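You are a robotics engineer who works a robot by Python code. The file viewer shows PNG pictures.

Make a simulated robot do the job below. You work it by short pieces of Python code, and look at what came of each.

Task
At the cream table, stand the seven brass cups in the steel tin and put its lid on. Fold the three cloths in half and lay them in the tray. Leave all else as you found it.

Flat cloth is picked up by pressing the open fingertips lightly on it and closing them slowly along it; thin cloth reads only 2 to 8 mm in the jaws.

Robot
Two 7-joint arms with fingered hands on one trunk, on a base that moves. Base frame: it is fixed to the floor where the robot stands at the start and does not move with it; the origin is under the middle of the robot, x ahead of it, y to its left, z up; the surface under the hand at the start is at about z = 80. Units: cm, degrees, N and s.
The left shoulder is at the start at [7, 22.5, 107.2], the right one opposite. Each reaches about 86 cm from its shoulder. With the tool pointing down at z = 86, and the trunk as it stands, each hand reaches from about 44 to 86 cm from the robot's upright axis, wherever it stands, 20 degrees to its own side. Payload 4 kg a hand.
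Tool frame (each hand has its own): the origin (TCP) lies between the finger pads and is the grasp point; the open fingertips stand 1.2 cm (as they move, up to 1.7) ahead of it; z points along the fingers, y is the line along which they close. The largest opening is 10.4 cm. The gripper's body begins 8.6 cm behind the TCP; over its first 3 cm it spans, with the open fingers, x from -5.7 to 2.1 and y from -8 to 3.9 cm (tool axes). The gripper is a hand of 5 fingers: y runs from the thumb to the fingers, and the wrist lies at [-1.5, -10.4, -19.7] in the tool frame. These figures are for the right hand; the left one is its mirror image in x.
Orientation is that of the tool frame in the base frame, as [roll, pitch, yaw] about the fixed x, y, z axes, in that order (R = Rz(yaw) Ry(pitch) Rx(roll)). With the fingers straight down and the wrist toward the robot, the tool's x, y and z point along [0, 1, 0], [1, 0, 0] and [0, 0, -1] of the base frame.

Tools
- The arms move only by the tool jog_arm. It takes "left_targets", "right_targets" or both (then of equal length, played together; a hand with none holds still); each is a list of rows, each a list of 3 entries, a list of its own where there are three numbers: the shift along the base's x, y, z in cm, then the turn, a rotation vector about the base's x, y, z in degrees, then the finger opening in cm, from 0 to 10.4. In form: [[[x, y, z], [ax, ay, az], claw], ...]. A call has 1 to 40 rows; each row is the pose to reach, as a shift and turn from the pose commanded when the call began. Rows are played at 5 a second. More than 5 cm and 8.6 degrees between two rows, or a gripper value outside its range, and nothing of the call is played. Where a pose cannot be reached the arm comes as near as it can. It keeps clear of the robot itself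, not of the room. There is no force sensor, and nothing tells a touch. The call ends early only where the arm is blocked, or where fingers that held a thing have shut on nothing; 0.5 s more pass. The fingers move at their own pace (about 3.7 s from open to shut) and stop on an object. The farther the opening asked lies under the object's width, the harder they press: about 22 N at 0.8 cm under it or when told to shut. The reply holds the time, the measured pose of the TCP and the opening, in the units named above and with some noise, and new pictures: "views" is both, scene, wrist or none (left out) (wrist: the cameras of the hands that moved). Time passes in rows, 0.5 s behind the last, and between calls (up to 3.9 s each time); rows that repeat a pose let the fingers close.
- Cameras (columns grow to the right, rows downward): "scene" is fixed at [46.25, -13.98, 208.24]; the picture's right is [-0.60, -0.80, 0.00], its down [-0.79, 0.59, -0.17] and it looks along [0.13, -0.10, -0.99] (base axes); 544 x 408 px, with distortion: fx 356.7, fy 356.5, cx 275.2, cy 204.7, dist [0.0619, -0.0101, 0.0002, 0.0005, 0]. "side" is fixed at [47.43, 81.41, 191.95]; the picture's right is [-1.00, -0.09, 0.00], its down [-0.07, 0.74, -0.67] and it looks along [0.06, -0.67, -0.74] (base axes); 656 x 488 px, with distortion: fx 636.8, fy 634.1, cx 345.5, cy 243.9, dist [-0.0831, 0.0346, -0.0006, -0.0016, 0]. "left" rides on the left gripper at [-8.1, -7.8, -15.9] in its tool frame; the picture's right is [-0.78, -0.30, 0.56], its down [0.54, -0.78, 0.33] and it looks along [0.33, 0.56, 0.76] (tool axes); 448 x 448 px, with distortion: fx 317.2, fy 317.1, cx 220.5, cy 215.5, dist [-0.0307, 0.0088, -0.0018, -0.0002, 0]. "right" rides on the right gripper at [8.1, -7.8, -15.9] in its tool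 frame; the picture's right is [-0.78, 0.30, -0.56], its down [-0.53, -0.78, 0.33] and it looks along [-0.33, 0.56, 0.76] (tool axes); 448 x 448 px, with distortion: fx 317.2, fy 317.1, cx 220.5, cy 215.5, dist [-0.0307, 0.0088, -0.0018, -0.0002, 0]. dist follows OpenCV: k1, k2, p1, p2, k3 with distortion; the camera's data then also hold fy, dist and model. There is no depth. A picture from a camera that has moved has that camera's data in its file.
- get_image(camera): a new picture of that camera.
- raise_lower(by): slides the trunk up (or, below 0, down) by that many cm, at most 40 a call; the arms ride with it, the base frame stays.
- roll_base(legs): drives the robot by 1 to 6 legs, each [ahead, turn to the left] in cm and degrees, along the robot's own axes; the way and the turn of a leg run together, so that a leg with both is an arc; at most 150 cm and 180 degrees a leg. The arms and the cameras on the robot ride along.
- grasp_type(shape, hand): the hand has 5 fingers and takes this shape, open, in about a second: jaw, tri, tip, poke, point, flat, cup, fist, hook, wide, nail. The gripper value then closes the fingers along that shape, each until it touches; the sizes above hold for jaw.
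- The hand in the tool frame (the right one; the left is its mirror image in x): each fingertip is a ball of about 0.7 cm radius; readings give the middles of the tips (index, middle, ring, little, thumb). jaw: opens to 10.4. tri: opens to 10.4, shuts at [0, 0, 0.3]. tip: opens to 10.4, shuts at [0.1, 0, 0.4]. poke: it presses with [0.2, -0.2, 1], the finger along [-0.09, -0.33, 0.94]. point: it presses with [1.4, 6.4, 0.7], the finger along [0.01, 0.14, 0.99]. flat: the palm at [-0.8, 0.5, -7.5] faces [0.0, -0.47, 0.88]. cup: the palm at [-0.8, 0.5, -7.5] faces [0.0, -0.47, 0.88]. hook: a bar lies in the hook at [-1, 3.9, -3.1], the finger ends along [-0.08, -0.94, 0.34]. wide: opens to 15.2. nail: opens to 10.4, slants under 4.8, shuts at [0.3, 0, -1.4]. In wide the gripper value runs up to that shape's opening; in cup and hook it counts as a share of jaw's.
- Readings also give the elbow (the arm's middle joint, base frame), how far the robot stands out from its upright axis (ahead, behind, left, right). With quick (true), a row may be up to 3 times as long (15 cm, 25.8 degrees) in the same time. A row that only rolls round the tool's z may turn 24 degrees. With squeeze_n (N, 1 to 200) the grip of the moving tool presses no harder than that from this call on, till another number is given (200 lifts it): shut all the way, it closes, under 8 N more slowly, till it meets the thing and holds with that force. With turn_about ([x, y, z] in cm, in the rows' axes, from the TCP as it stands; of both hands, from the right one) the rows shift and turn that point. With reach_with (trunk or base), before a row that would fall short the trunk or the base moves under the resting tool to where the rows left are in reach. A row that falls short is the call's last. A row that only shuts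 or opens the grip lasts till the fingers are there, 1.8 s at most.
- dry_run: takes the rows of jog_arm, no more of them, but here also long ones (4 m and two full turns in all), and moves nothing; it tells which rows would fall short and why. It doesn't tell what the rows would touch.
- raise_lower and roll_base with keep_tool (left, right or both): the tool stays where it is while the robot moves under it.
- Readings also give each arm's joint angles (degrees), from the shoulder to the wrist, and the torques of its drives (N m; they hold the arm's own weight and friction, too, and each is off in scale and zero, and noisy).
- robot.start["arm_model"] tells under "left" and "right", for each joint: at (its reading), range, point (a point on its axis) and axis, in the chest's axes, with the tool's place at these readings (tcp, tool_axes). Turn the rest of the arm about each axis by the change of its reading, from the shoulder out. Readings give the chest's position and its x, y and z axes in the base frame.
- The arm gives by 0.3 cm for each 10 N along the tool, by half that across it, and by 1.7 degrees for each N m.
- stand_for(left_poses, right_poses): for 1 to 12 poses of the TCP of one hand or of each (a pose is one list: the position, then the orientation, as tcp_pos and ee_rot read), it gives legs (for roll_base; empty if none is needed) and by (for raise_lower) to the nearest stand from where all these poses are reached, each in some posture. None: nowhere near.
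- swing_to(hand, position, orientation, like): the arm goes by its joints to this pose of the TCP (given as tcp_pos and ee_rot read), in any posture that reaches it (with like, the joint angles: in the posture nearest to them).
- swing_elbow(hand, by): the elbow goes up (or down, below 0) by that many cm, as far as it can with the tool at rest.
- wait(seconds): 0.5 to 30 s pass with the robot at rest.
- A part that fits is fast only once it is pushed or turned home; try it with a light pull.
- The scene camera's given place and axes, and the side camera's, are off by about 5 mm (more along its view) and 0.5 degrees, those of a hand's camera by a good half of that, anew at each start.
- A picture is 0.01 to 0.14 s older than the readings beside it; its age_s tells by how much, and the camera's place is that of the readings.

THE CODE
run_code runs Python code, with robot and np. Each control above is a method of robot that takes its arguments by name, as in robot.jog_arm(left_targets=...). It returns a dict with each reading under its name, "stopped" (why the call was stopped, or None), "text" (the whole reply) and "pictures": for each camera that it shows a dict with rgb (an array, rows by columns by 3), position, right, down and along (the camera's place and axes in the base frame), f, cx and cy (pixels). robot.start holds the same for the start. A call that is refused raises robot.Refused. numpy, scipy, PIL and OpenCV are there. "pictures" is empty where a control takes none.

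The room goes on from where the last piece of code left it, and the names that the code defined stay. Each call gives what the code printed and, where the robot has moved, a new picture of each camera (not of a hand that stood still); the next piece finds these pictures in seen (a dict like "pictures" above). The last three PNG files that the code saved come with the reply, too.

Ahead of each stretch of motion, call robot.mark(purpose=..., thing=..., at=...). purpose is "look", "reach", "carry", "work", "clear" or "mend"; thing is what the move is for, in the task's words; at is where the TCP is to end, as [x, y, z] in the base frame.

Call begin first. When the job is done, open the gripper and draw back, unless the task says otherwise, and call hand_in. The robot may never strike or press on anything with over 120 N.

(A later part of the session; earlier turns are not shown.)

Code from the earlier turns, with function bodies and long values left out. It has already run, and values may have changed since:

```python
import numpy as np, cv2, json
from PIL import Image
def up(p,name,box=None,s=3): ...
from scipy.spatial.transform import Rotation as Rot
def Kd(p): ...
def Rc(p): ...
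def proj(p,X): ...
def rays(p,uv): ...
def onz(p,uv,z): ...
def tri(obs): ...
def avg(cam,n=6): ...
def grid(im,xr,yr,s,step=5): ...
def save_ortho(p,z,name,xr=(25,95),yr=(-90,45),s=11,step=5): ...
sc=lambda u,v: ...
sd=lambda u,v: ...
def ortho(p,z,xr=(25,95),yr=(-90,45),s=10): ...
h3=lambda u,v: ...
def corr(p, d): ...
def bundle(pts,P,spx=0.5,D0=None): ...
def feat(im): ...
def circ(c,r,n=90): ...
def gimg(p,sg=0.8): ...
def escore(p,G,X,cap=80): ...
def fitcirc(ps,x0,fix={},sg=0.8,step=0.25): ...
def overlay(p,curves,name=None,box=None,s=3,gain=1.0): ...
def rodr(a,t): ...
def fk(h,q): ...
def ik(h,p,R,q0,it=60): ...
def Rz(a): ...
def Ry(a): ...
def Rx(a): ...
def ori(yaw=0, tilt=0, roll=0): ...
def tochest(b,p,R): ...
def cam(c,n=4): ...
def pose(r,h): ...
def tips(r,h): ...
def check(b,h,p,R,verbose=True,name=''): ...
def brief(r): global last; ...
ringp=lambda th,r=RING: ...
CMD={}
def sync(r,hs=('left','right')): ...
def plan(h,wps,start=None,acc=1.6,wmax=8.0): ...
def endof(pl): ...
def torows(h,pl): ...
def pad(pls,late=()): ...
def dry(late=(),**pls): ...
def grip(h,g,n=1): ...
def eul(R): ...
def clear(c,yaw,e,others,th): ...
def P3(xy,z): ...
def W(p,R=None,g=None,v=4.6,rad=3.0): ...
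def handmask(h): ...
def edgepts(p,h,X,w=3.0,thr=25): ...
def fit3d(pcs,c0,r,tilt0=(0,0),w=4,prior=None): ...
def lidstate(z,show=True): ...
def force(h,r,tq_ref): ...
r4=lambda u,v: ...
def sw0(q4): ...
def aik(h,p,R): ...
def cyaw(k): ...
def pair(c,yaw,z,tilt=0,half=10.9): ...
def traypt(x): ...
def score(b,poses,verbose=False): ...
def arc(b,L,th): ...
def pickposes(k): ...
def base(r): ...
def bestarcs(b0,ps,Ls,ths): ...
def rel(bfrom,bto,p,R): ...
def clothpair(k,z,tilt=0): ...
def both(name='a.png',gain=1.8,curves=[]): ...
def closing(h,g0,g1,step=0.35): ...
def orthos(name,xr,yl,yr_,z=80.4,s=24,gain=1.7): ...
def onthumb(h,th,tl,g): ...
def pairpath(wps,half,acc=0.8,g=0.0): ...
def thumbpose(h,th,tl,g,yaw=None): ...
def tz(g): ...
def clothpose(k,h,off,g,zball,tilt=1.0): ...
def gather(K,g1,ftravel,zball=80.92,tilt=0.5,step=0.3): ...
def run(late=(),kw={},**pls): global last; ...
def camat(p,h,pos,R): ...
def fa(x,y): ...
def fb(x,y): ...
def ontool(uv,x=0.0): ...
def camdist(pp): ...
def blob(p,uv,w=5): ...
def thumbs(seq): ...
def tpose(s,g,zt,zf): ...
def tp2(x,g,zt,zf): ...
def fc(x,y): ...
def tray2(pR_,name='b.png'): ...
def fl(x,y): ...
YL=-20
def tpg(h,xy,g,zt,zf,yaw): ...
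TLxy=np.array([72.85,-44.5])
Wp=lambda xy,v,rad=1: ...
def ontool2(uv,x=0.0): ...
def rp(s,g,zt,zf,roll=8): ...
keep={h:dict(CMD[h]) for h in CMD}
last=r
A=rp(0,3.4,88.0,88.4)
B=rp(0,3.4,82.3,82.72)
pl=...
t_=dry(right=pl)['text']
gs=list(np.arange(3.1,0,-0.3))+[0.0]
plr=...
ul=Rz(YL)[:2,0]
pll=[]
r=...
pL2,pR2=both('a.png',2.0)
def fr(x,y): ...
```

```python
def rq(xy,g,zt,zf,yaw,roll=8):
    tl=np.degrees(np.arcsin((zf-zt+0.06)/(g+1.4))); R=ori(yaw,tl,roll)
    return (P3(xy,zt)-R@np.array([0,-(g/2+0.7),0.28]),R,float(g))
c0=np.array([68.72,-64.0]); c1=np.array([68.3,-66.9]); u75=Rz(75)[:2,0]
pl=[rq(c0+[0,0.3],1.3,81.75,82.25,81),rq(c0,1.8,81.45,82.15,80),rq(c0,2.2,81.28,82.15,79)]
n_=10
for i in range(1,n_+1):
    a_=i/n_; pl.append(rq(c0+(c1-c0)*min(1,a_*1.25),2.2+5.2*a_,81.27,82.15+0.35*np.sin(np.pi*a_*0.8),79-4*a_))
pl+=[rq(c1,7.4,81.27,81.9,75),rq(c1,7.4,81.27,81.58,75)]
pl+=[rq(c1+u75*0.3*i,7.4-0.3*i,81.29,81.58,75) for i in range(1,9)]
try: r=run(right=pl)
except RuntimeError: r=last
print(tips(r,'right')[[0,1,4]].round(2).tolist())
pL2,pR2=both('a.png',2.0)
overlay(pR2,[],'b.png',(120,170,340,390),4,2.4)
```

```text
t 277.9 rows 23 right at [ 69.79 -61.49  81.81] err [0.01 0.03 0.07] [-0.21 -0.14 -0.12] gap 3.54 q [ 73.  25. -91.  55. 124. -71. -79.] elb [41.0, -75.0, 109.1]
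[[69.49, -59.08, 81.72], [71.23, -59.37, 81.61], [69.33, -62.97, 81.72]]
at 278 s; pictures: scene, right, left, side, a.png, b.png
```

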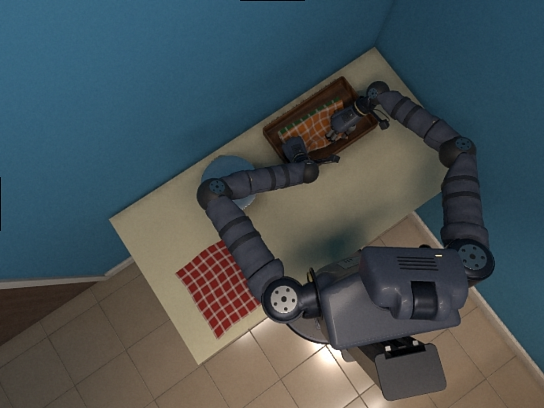

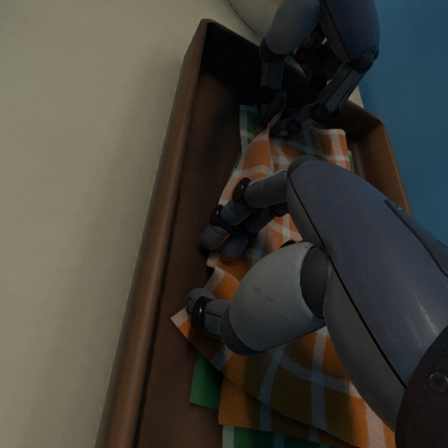

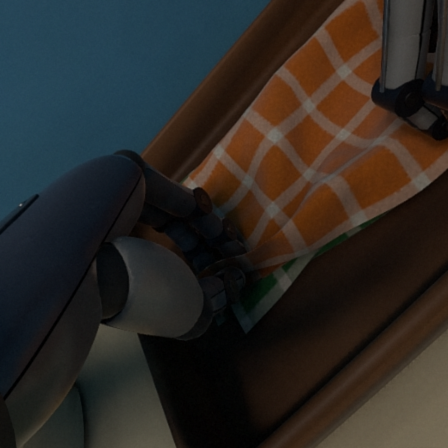

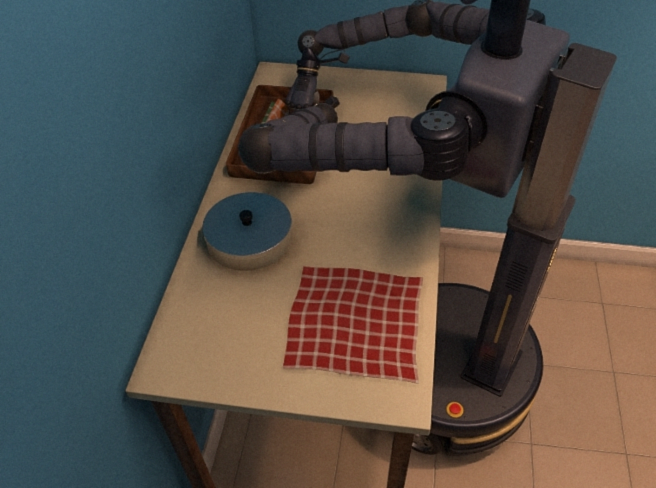

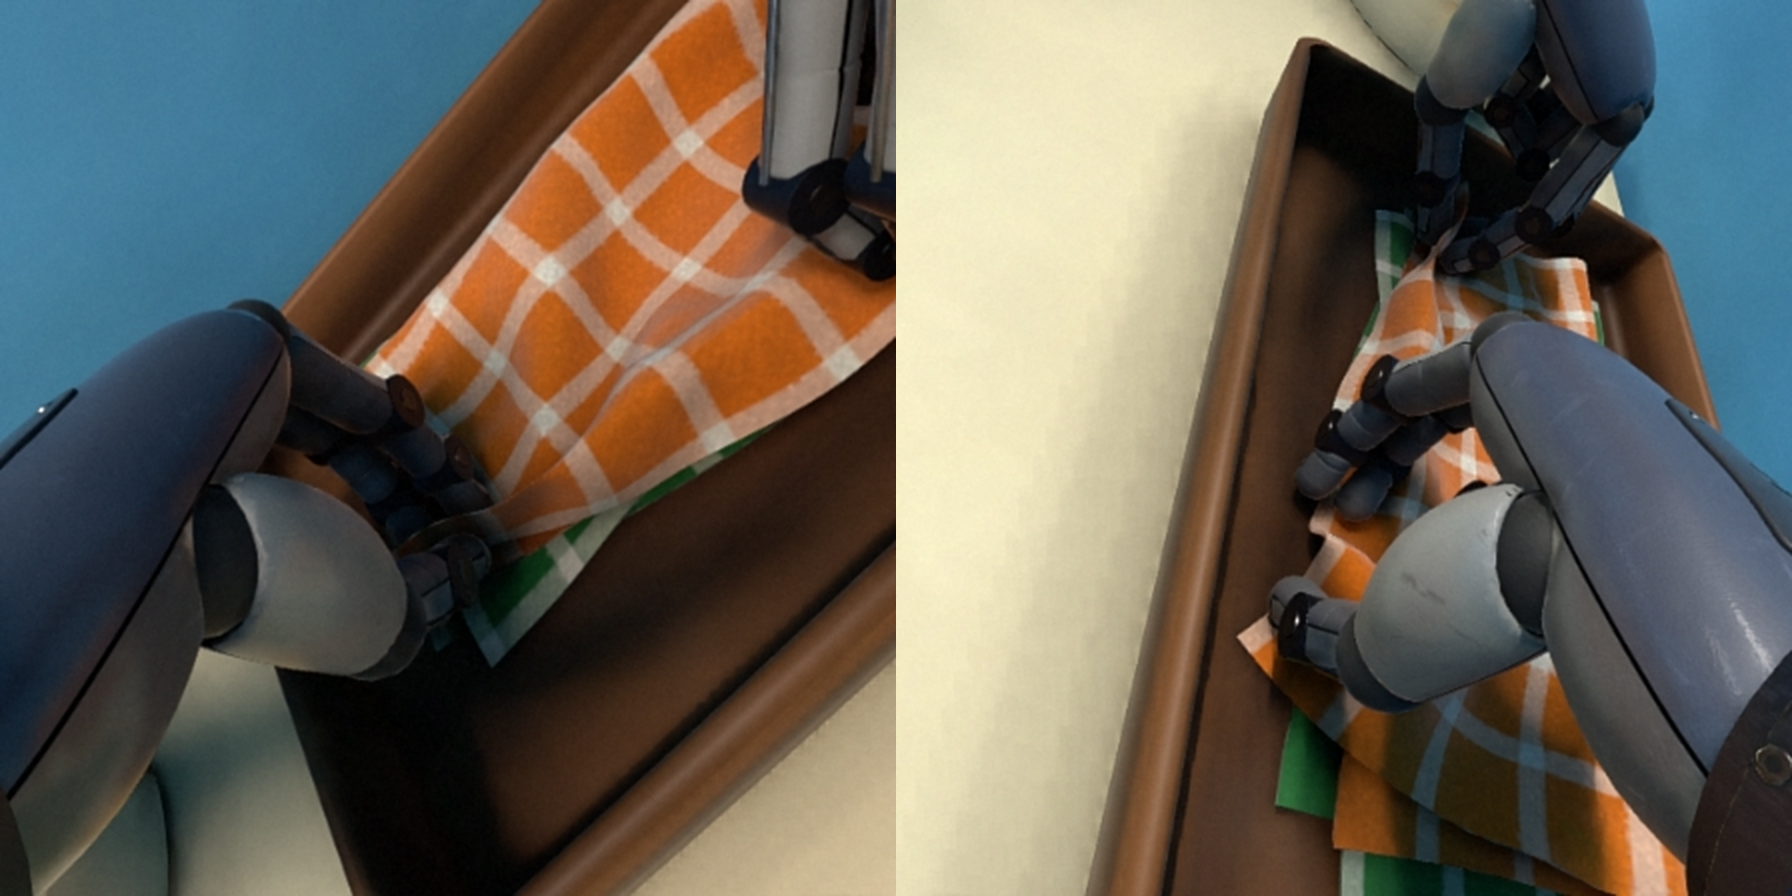

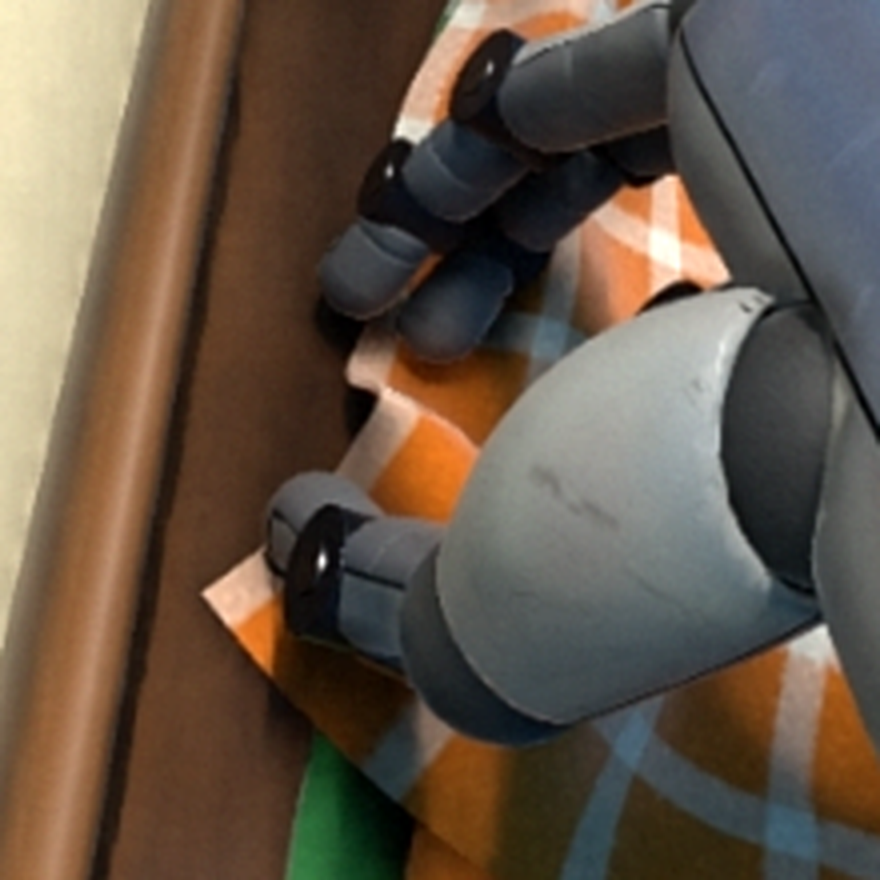

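```python
pA=CMD['right']['p'].copy(); RA=CMD['right']['R'].copy()
pl=[(pA+P3(u75*0.2*i,0)+[-0.04*i,0,0.03*i],RA,3.45-0.38*i) for i in range(1,4)]
p1=pl[-1][0]
pl+=[(p1+P3(u75*0.02*i,0)+[0.02*i,0,min(0.35,0.09*i)],RA,max(0,2.3-0.39*i)) for i in range(1,8)]
try: r=run(right=pl)
except RuntimeError: r=last
print(tips(r,'right')[[0,1,4]].round(2).tolist())
pL2,pR2=both('a.png',2.0)
overlay(pR2,[],'b.png',(130,180,310,360),5,2.4)
```

```text
t 281.0 rows 10 right at [ 70.01 -60.86  82.16] err [ 0.02 -0.05 -0.02] [-0.18 -0.04 -0.22] gap 0.55 q [ 74.  24. -93.  56. 125. -70. -78.] elb [41.3, -75.0, 109.6]
[[69.39, -59.94, 81.99], [71.12, -60.35, 81.83], [69.92, -60.72, 82.23]]
at 281 s; pictures: scene, right, side, a.png, b.png
```

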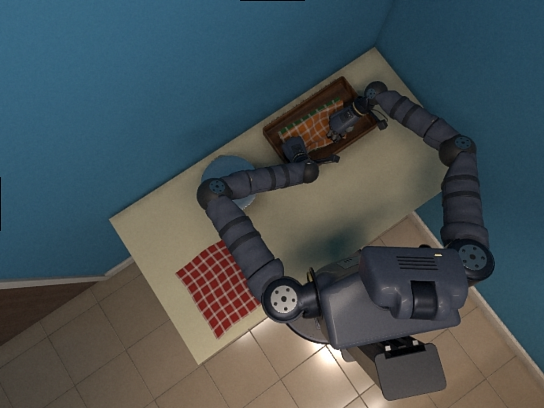

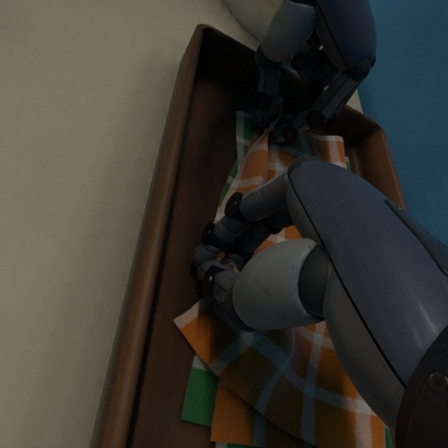

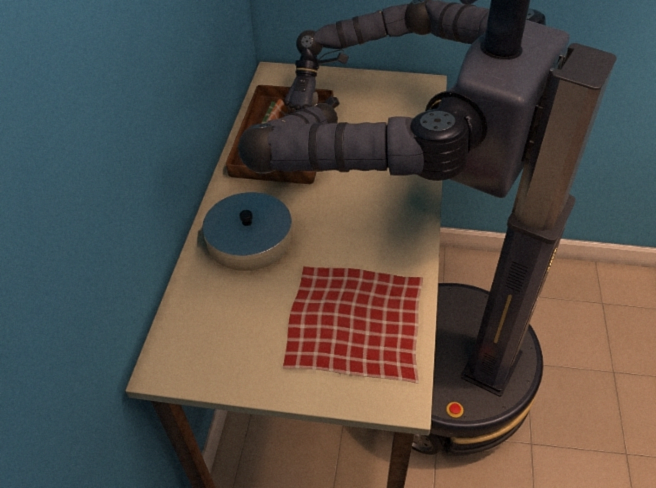

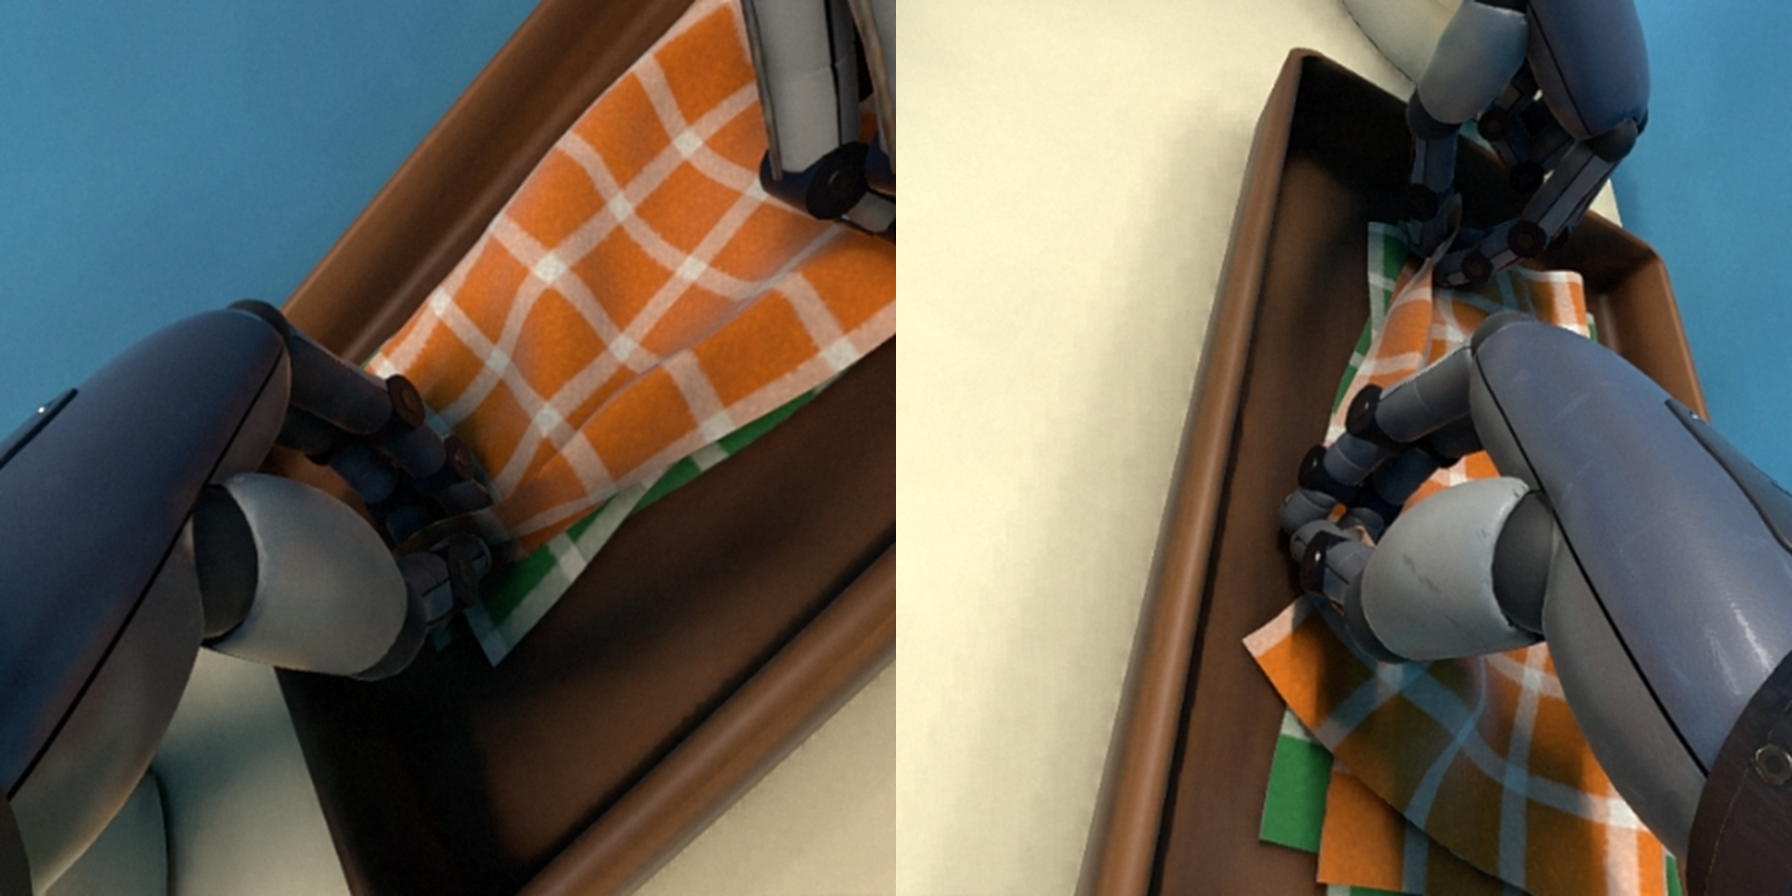

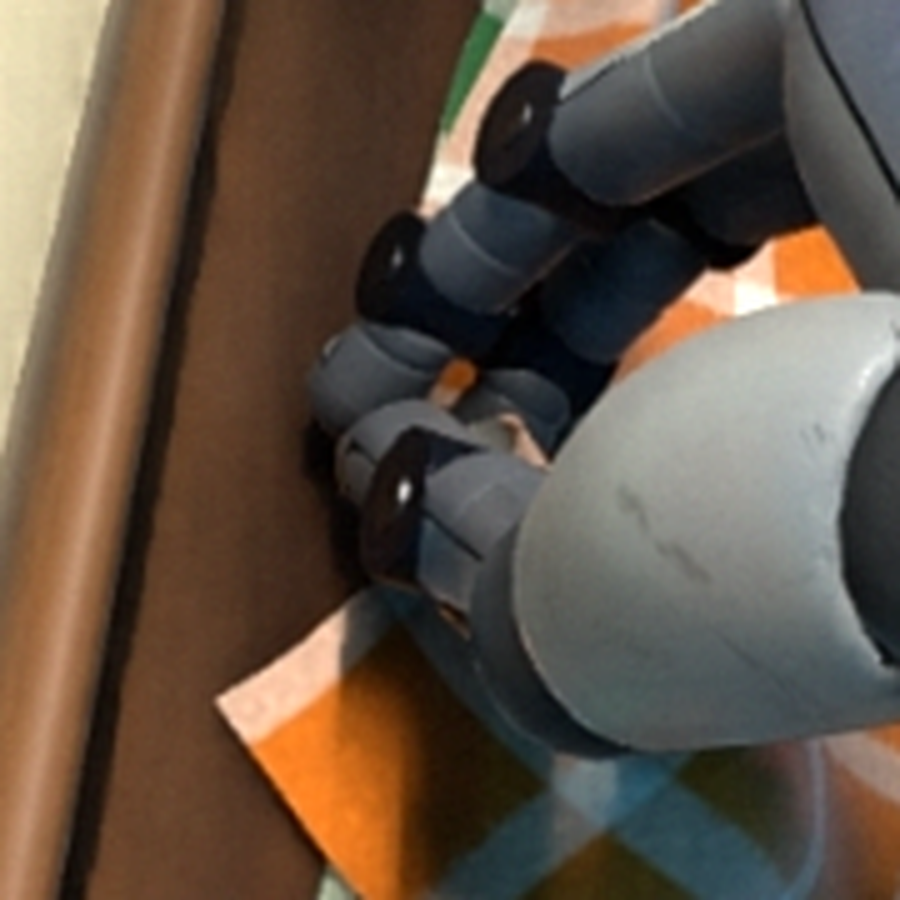

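```python
for h in CMD: CMD[h]['g']=0.0
pl={'left':plan('left',[W([75.4,-45.3,84.3],None,0,v=0.6,rad=1),W([76.8,-45.5,86.6],None,0,v=0.7)],acc=0.3),
    'right':plan('right',[W([70.7,-61.1,83.9],None,0,v=0.6,rad=1),W([72.4,-62.2,86.3],None,0,v=0.7)],acc=0.3)}
try: r=run(**pl)
except RuntimeError: r=last
pL2,pR2=both('a.png',2.0)
tray2(pR2)
```

```text
t 283.1 rows 8 left at [ 76.78 -45.55  86.6 ] err [-0.02 -0.05  0.  ] [ 0.09  0.25 -0.2 ] gap 0.56 q [  88.   28. -111.  107.   36.  -73.  102.] elb [71.8, -11.5, 116.3]
t 283.1 rows 8 right at [ 72.44 -62.17  86.33] err [0.04 0.03 0.03] [-0.18 -0.04 -0.12] gap 0.55 q [ 78.  21. -90.  49. 126. -76. -79.] elb [43.1, -73.8, 111.3]
at 283 s; pictures: scene, right, left, side, a.png, b.png
```

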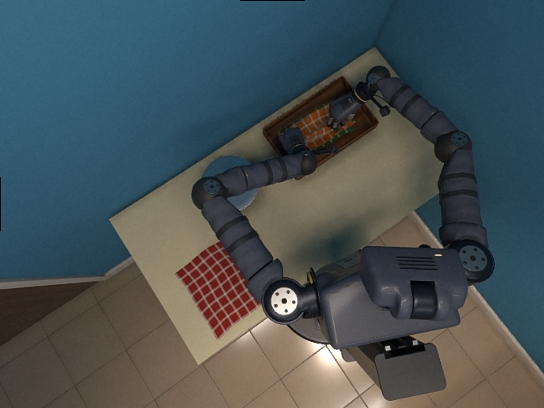

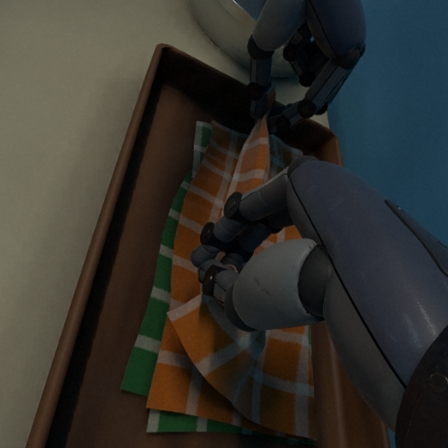

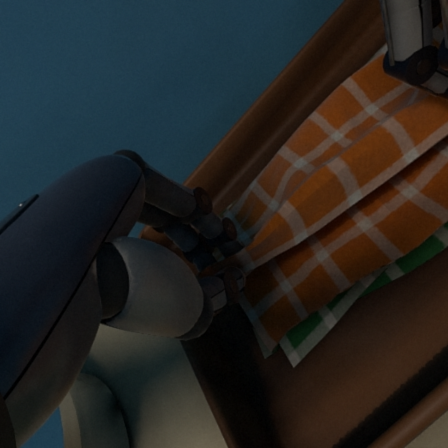

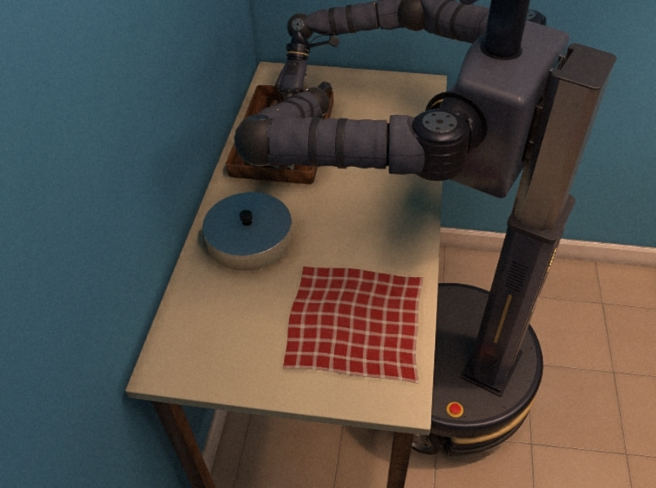

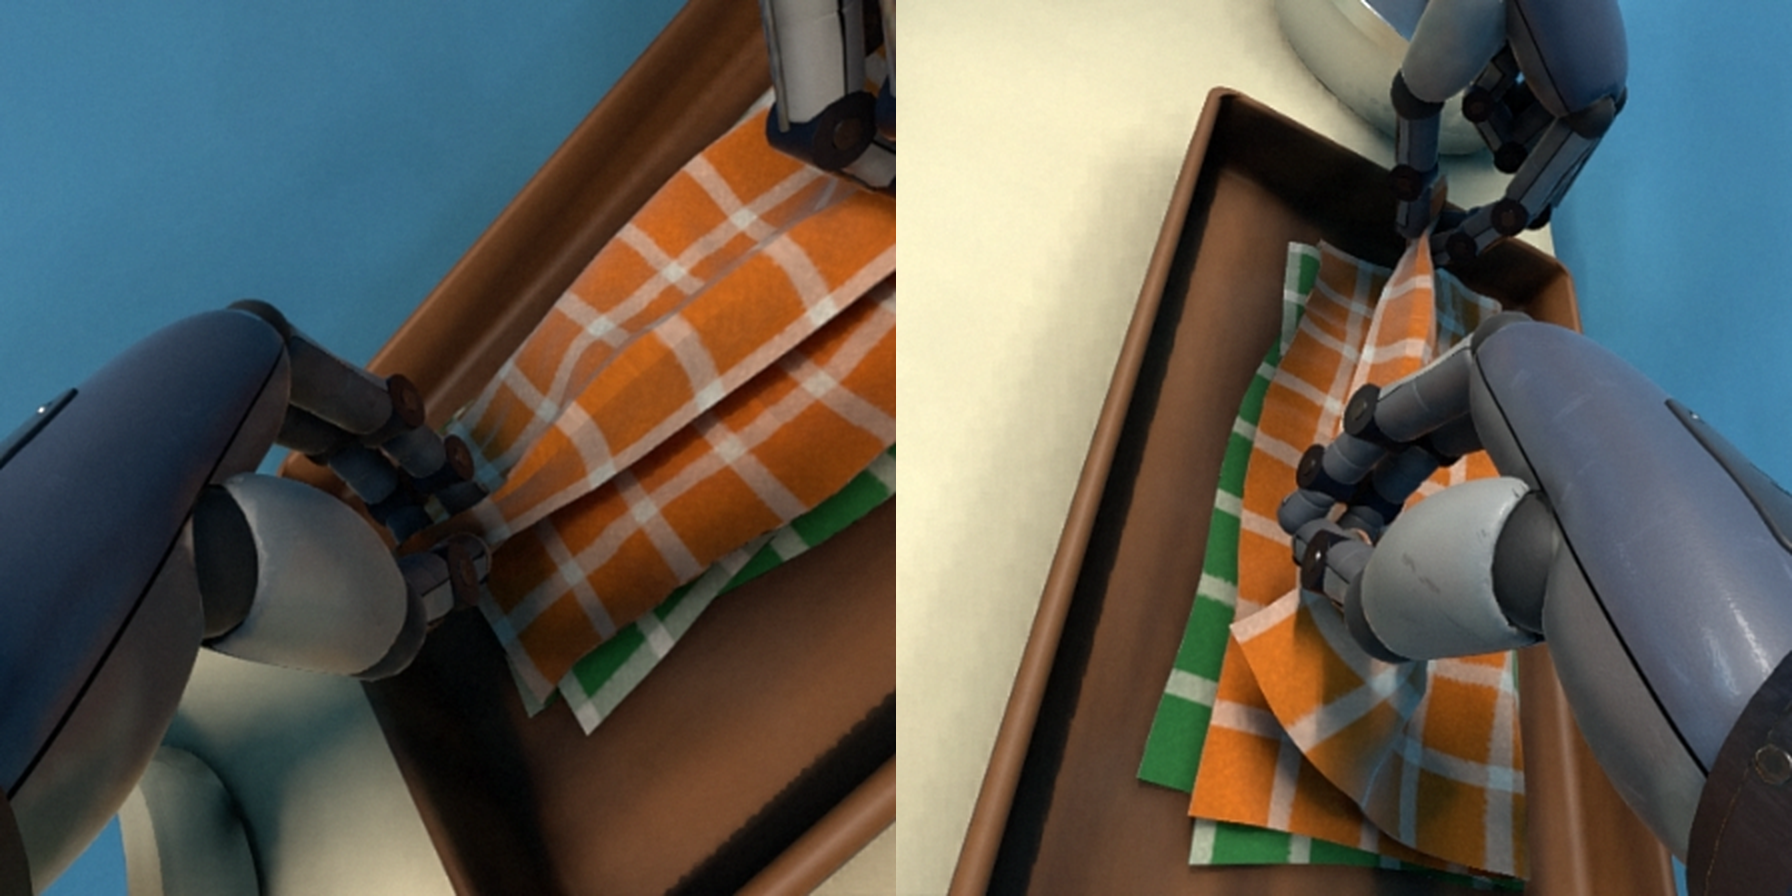

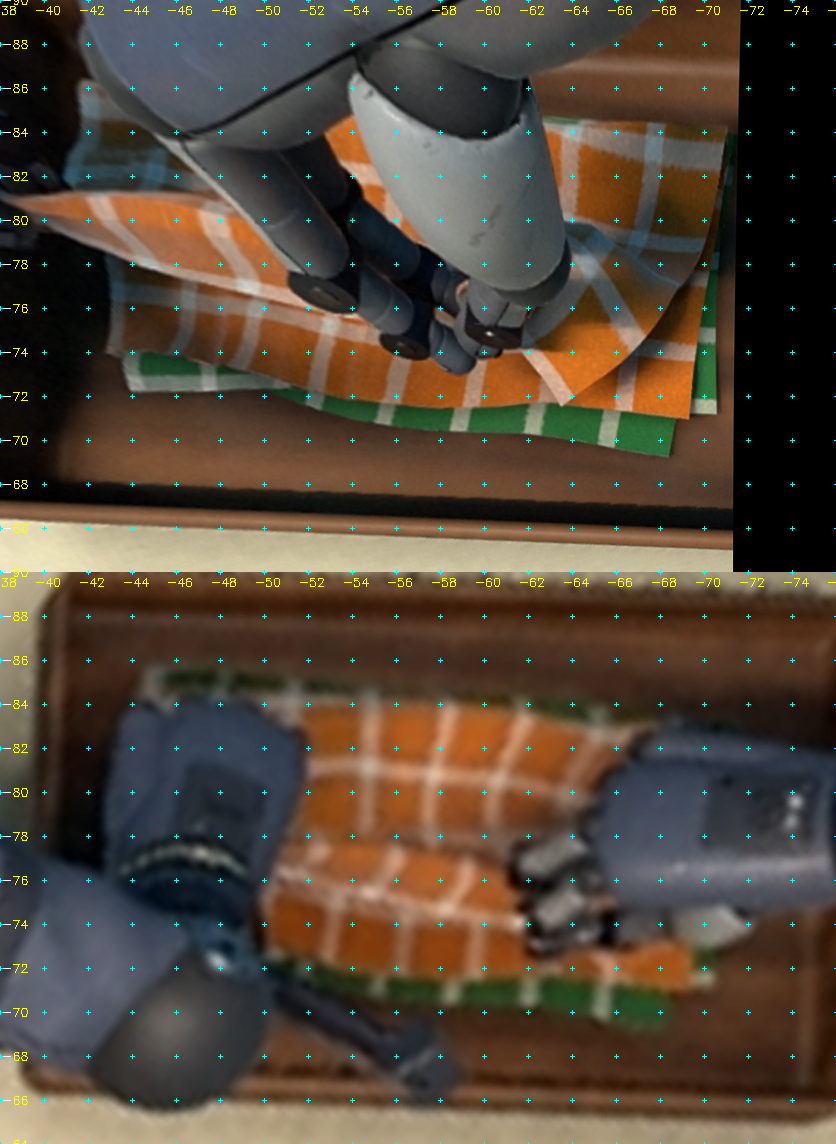

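```python
RL0=CMD['left']['R'].copy(); RR0=CMD['right']['R'].copy()
def sameN(pls,N):
    out={}
    for h,p in pls.items():
        P=[(CMD[h]['p'],CMD[h]['R'],p[0][2])]+p; t=np.linspace(0,len(p),N+1)[1:]; o=[]
        for x_ in t:
            i=min(int(np.floor(x_)),len(p)-1); f=x_-i
            dq=Rot.from_matrix(P[i+1][1]@P[i][1].T).as_rotvec()
            o.append((P[i][0]*(1-f)+P[i+1][0]*f,Rot.from_rotvec(dq*f).as_matrix()@P[i][1],P[i][2]*(1-f)+P[i+1][2]*f))
        out[h]=o
    return out
pl={'left':plan('left',[W([79.5,-45.9,90.2],ori(-18,12),0,v=0.9,rad=2),W([85.4,-46.7,90.2],ori(-16,22),0,v=0.9)],acc=0.4),
    'right':plan('right',[W([76.0,-62.4,92.0],ori(62,10,4),0,v=1.2,rad=2.6),W([83.0,-63.3,93.0],ori(48,20,0),0,v=1.2)],acc=0.5)}
pl=sameN(pl,max(len(v) for v in pl.values()))
print([round(float(np.linalg.norm(l[0]-r_[0])),1) for l,r_ in zip(pl['left'],pl['right'])],camdist(pl))
t_=dry(**pl)['text']
if 'every row is in reach' in t_:
    try: r=run(**pl)
    except RuntimeError: r=last
    pL2,pR2=both('a.png',2.0)
    tray2(pR2)
```

```text
[17.2, 17.2, 17.1, 17.1, 17.1, 17.0, 17.0, 17.0, 17.0, 17.0, 17.0, 17.0, 17.0, 17.0, 17.0, 17.0, 17.0, 17.0] [19.3, 19.2, 19.1, 19.0, 18.9, 18.8, 18.7, 18.5, 18.4, 18.3, 18.2, 18.0, 17.9, 17.7, 17.5, 17.3, 17.1, 17.0]
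dry: every row is in reach
left fingertips at the last pose, as now bent (base frame): [[86.2, -47.9, 90.2], [86.4, -46.1, 90.2], [83.3, -43.5, 96.0], [83.5, -42.3, 96.5], [84.9, -46.8, 89.9]]
right fingertips at the last pose, as now bent (base frame): [[82.9, -62.1, 93.0], [84.3, -63.4, 93.1], [83.1, -66.9, 99.0], [83.8, -68.0, 99.4], [83.0, -63.2, 93.1]]
t 287.2 rows 18 left at [ 85.42 -46.72  90.18] err [ 0.02 -0.02 -0.02] [-0.  -0.  -0.1] gap 0.56 q [  88.   26. -113.   99.   22.  -72.  107.] elb [71.8, -12.1, 116.8]
t 287.2 rows 18 right at [ 83.05 -63.24  92.95] err [ 0.05  0.06 -0.05] [ 0.07  0.07 -0.1 ] gap 0.55 q [ 76.  23. -81.  49. 130. -52. -69.] elb [42.2, -74.6, 111.4]
at 288 s; pictures: scene, right, left, side, a.png, b.png
```

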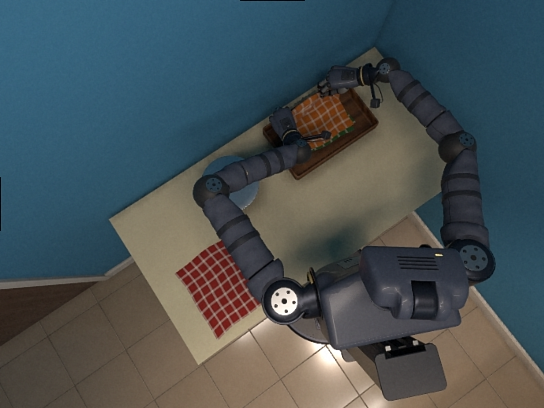

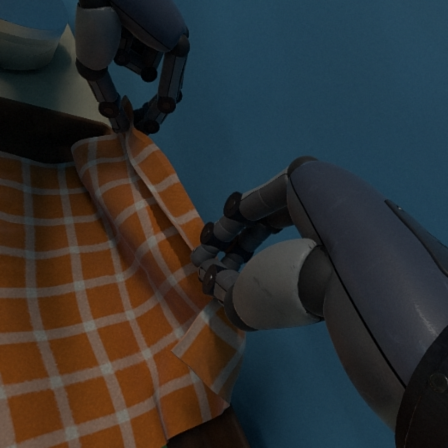

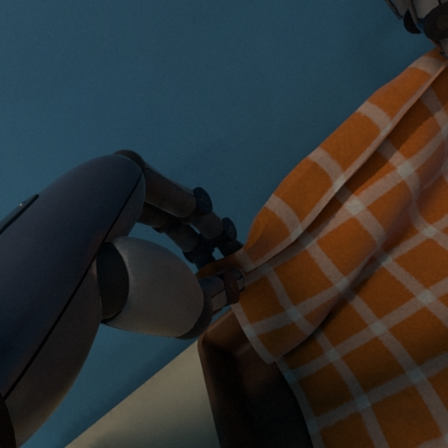

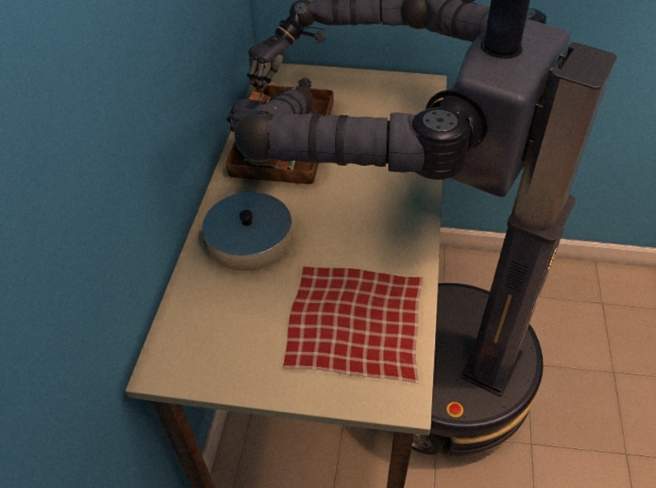

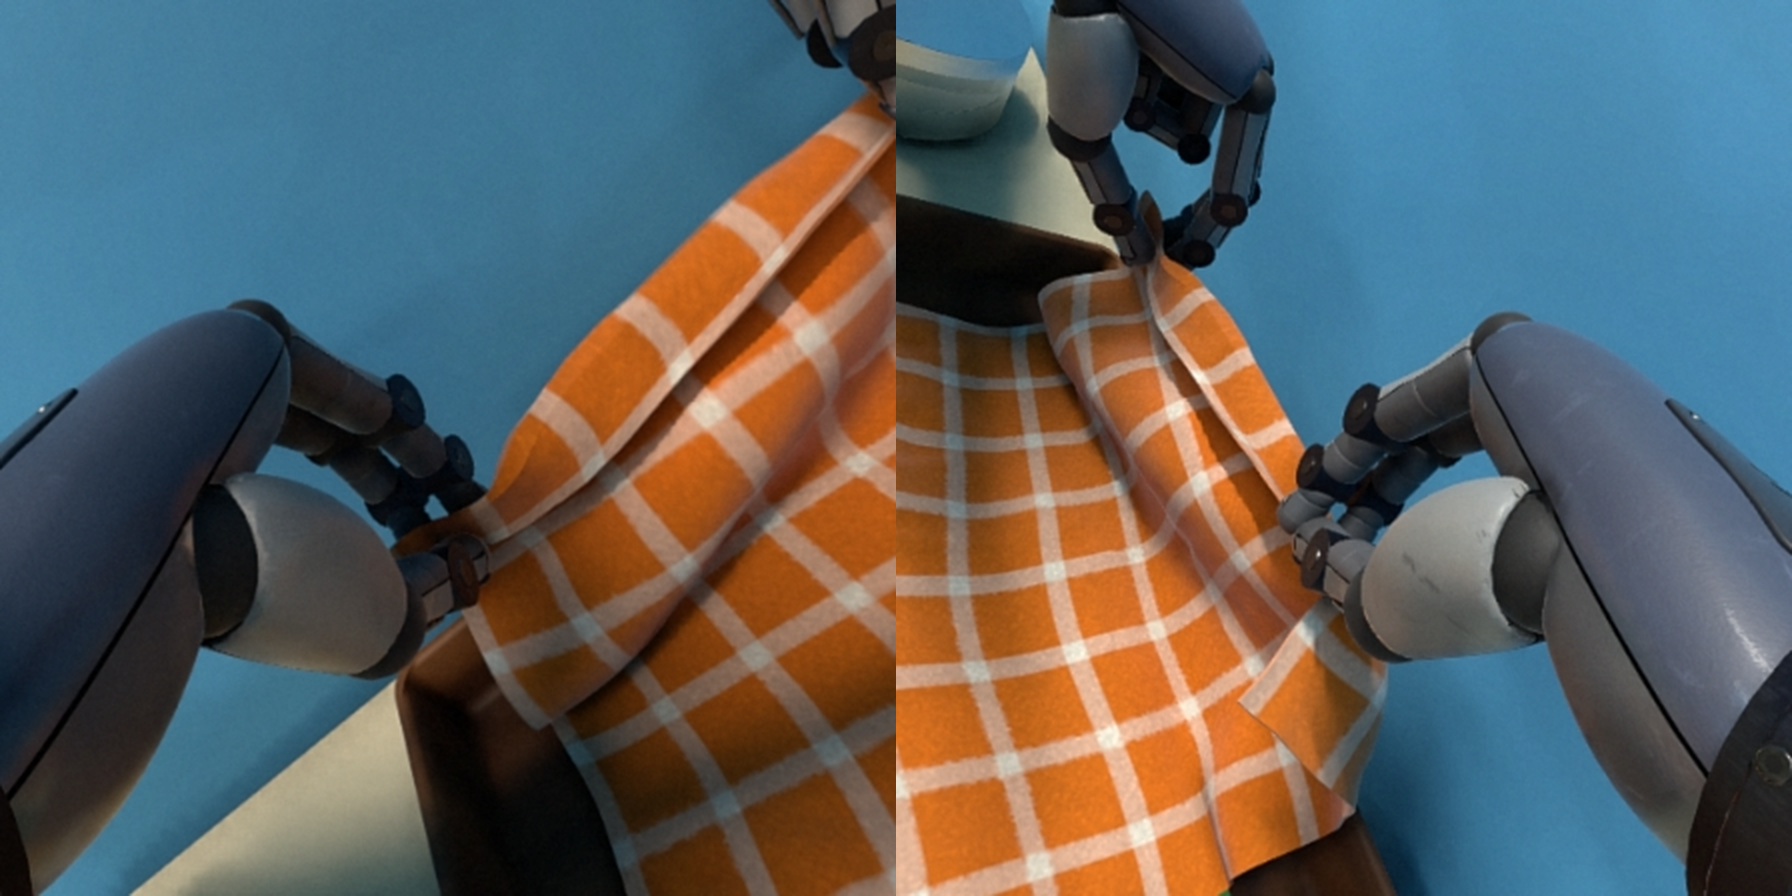

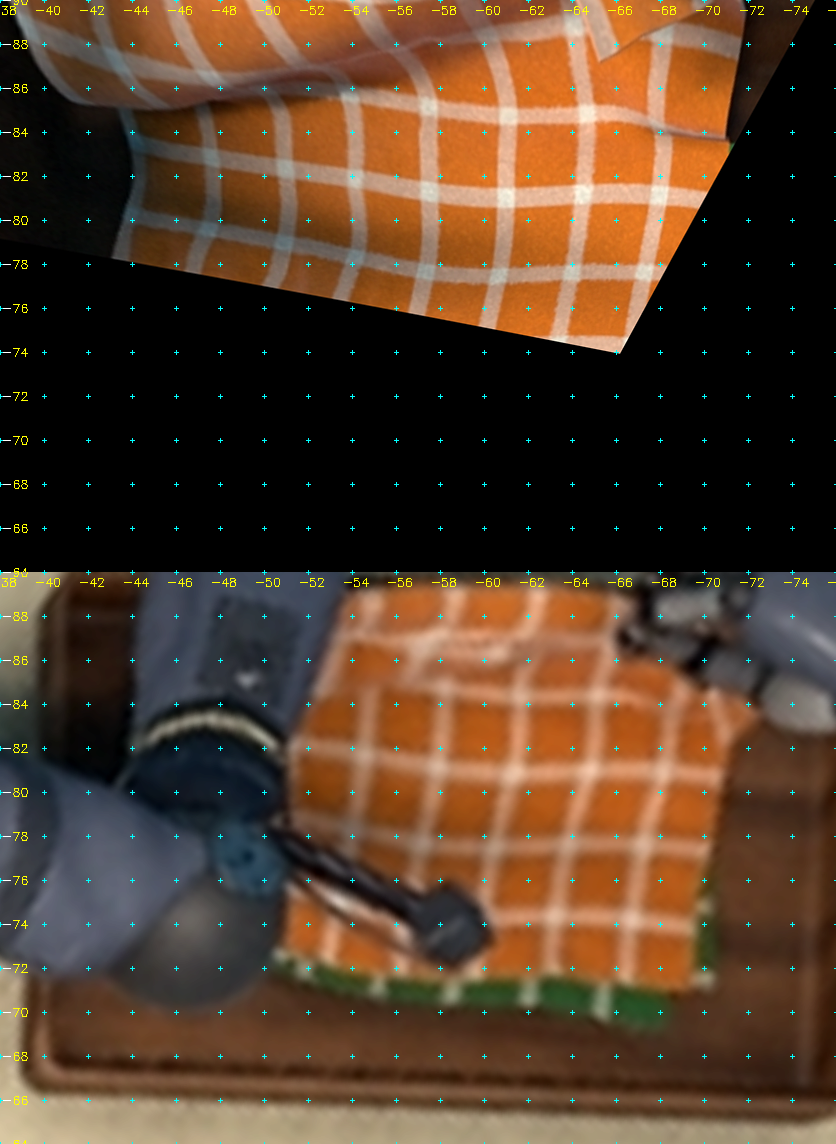

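```python
pl={'left':plan('left',[W([83.2,-46.5,91.6],ori(-16,20),0,v=0.8,rad=1.5),W([80.2,-46.1,90.1],ori(-18,12),0,v=0.9,rad=1.8),W([78.3,-45.8,87.0],ori(-19,4),0,v=0.8,rad=1.5),W([78.0,-45.7,84.4],RL0,0,v=0.7)],acc=0.4),
    'right':plan('right',[W([80.0,-62.6,95.2],ori(52,18,1),0,v=1.1,rad=2),W([75.2,-62.0,92.2],ori(62,11,4),0,v=1.3,rad=2.6),W([72.6,-61.8,87.4],ori(71,6,7),0,v=1.2,rad=2),W([72.2,-61.8,84.4],RR0,0,v=0.9)],acc=0.5)}
pl=sameN(pl,max(len(v) for v in pl.values()))
dist=[round(float(np.linalg.norm(l[0]-r_[0])),1) for l,r_ in zip(pl['left'],pl['right'])]; print(dist)
t_=dry(**pl)['text']
if 'every row is in reach' in t_ and max(dist)<17.35:
    try: r=run(**pl)
    except RuntimeError: r=last
    pL2,pR2=both('a.png',2.0)
    tray2(pR2)
```

```text
[16.9, 16.9, 16.8, 16.8, 16.8, 16.8, 16.8, 16.8, 16.8, 16.8, 16.8, 16.9, 16.9, 17.0, 17.0, 17.0, 17.1, 17.1]
dry: every row is in reach
left fingertips at the last pose, as now bent (base frame): [[78.7, -46.9, 84.1], [79.0, -45.1, 84.2], [77.7, -42.9, 90.8], [78.1, -41.8, 91.3], [77.5, -45.7, 84.2]]
right fingertips at the last pose, as now bent (base frame): [[71.5, -60.8, 84.3], [73.3, -61.4, 84.1], [75.3, -63.4, 90.5], [76.4, -63.9, 90.8], [72.2, -61.7, 84.5]]
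t 291.8 rows 18 left at [ 78.   -45.73  84.36] err [ 0.   -0.03 -0.04] [-0.07  0.09 -0.1 ] gap 0.56 q [  85.   27. -112.  103.   33.  -70.  102.] elb [71.7, -11.8, 115.0]
t 291.8 rows 18 right at [ 72.23 -61.83  84.39] err [ 0.03 -0.03 -0.01] [0.09 0.2  0.05] gap 0.55 q [ 76.  20. -91.  47. 127. -75. -81.] elb [43.2, -73.3, 110.5]
at 292 s; pictures: scene, right, left, side, a.png, b.png
```

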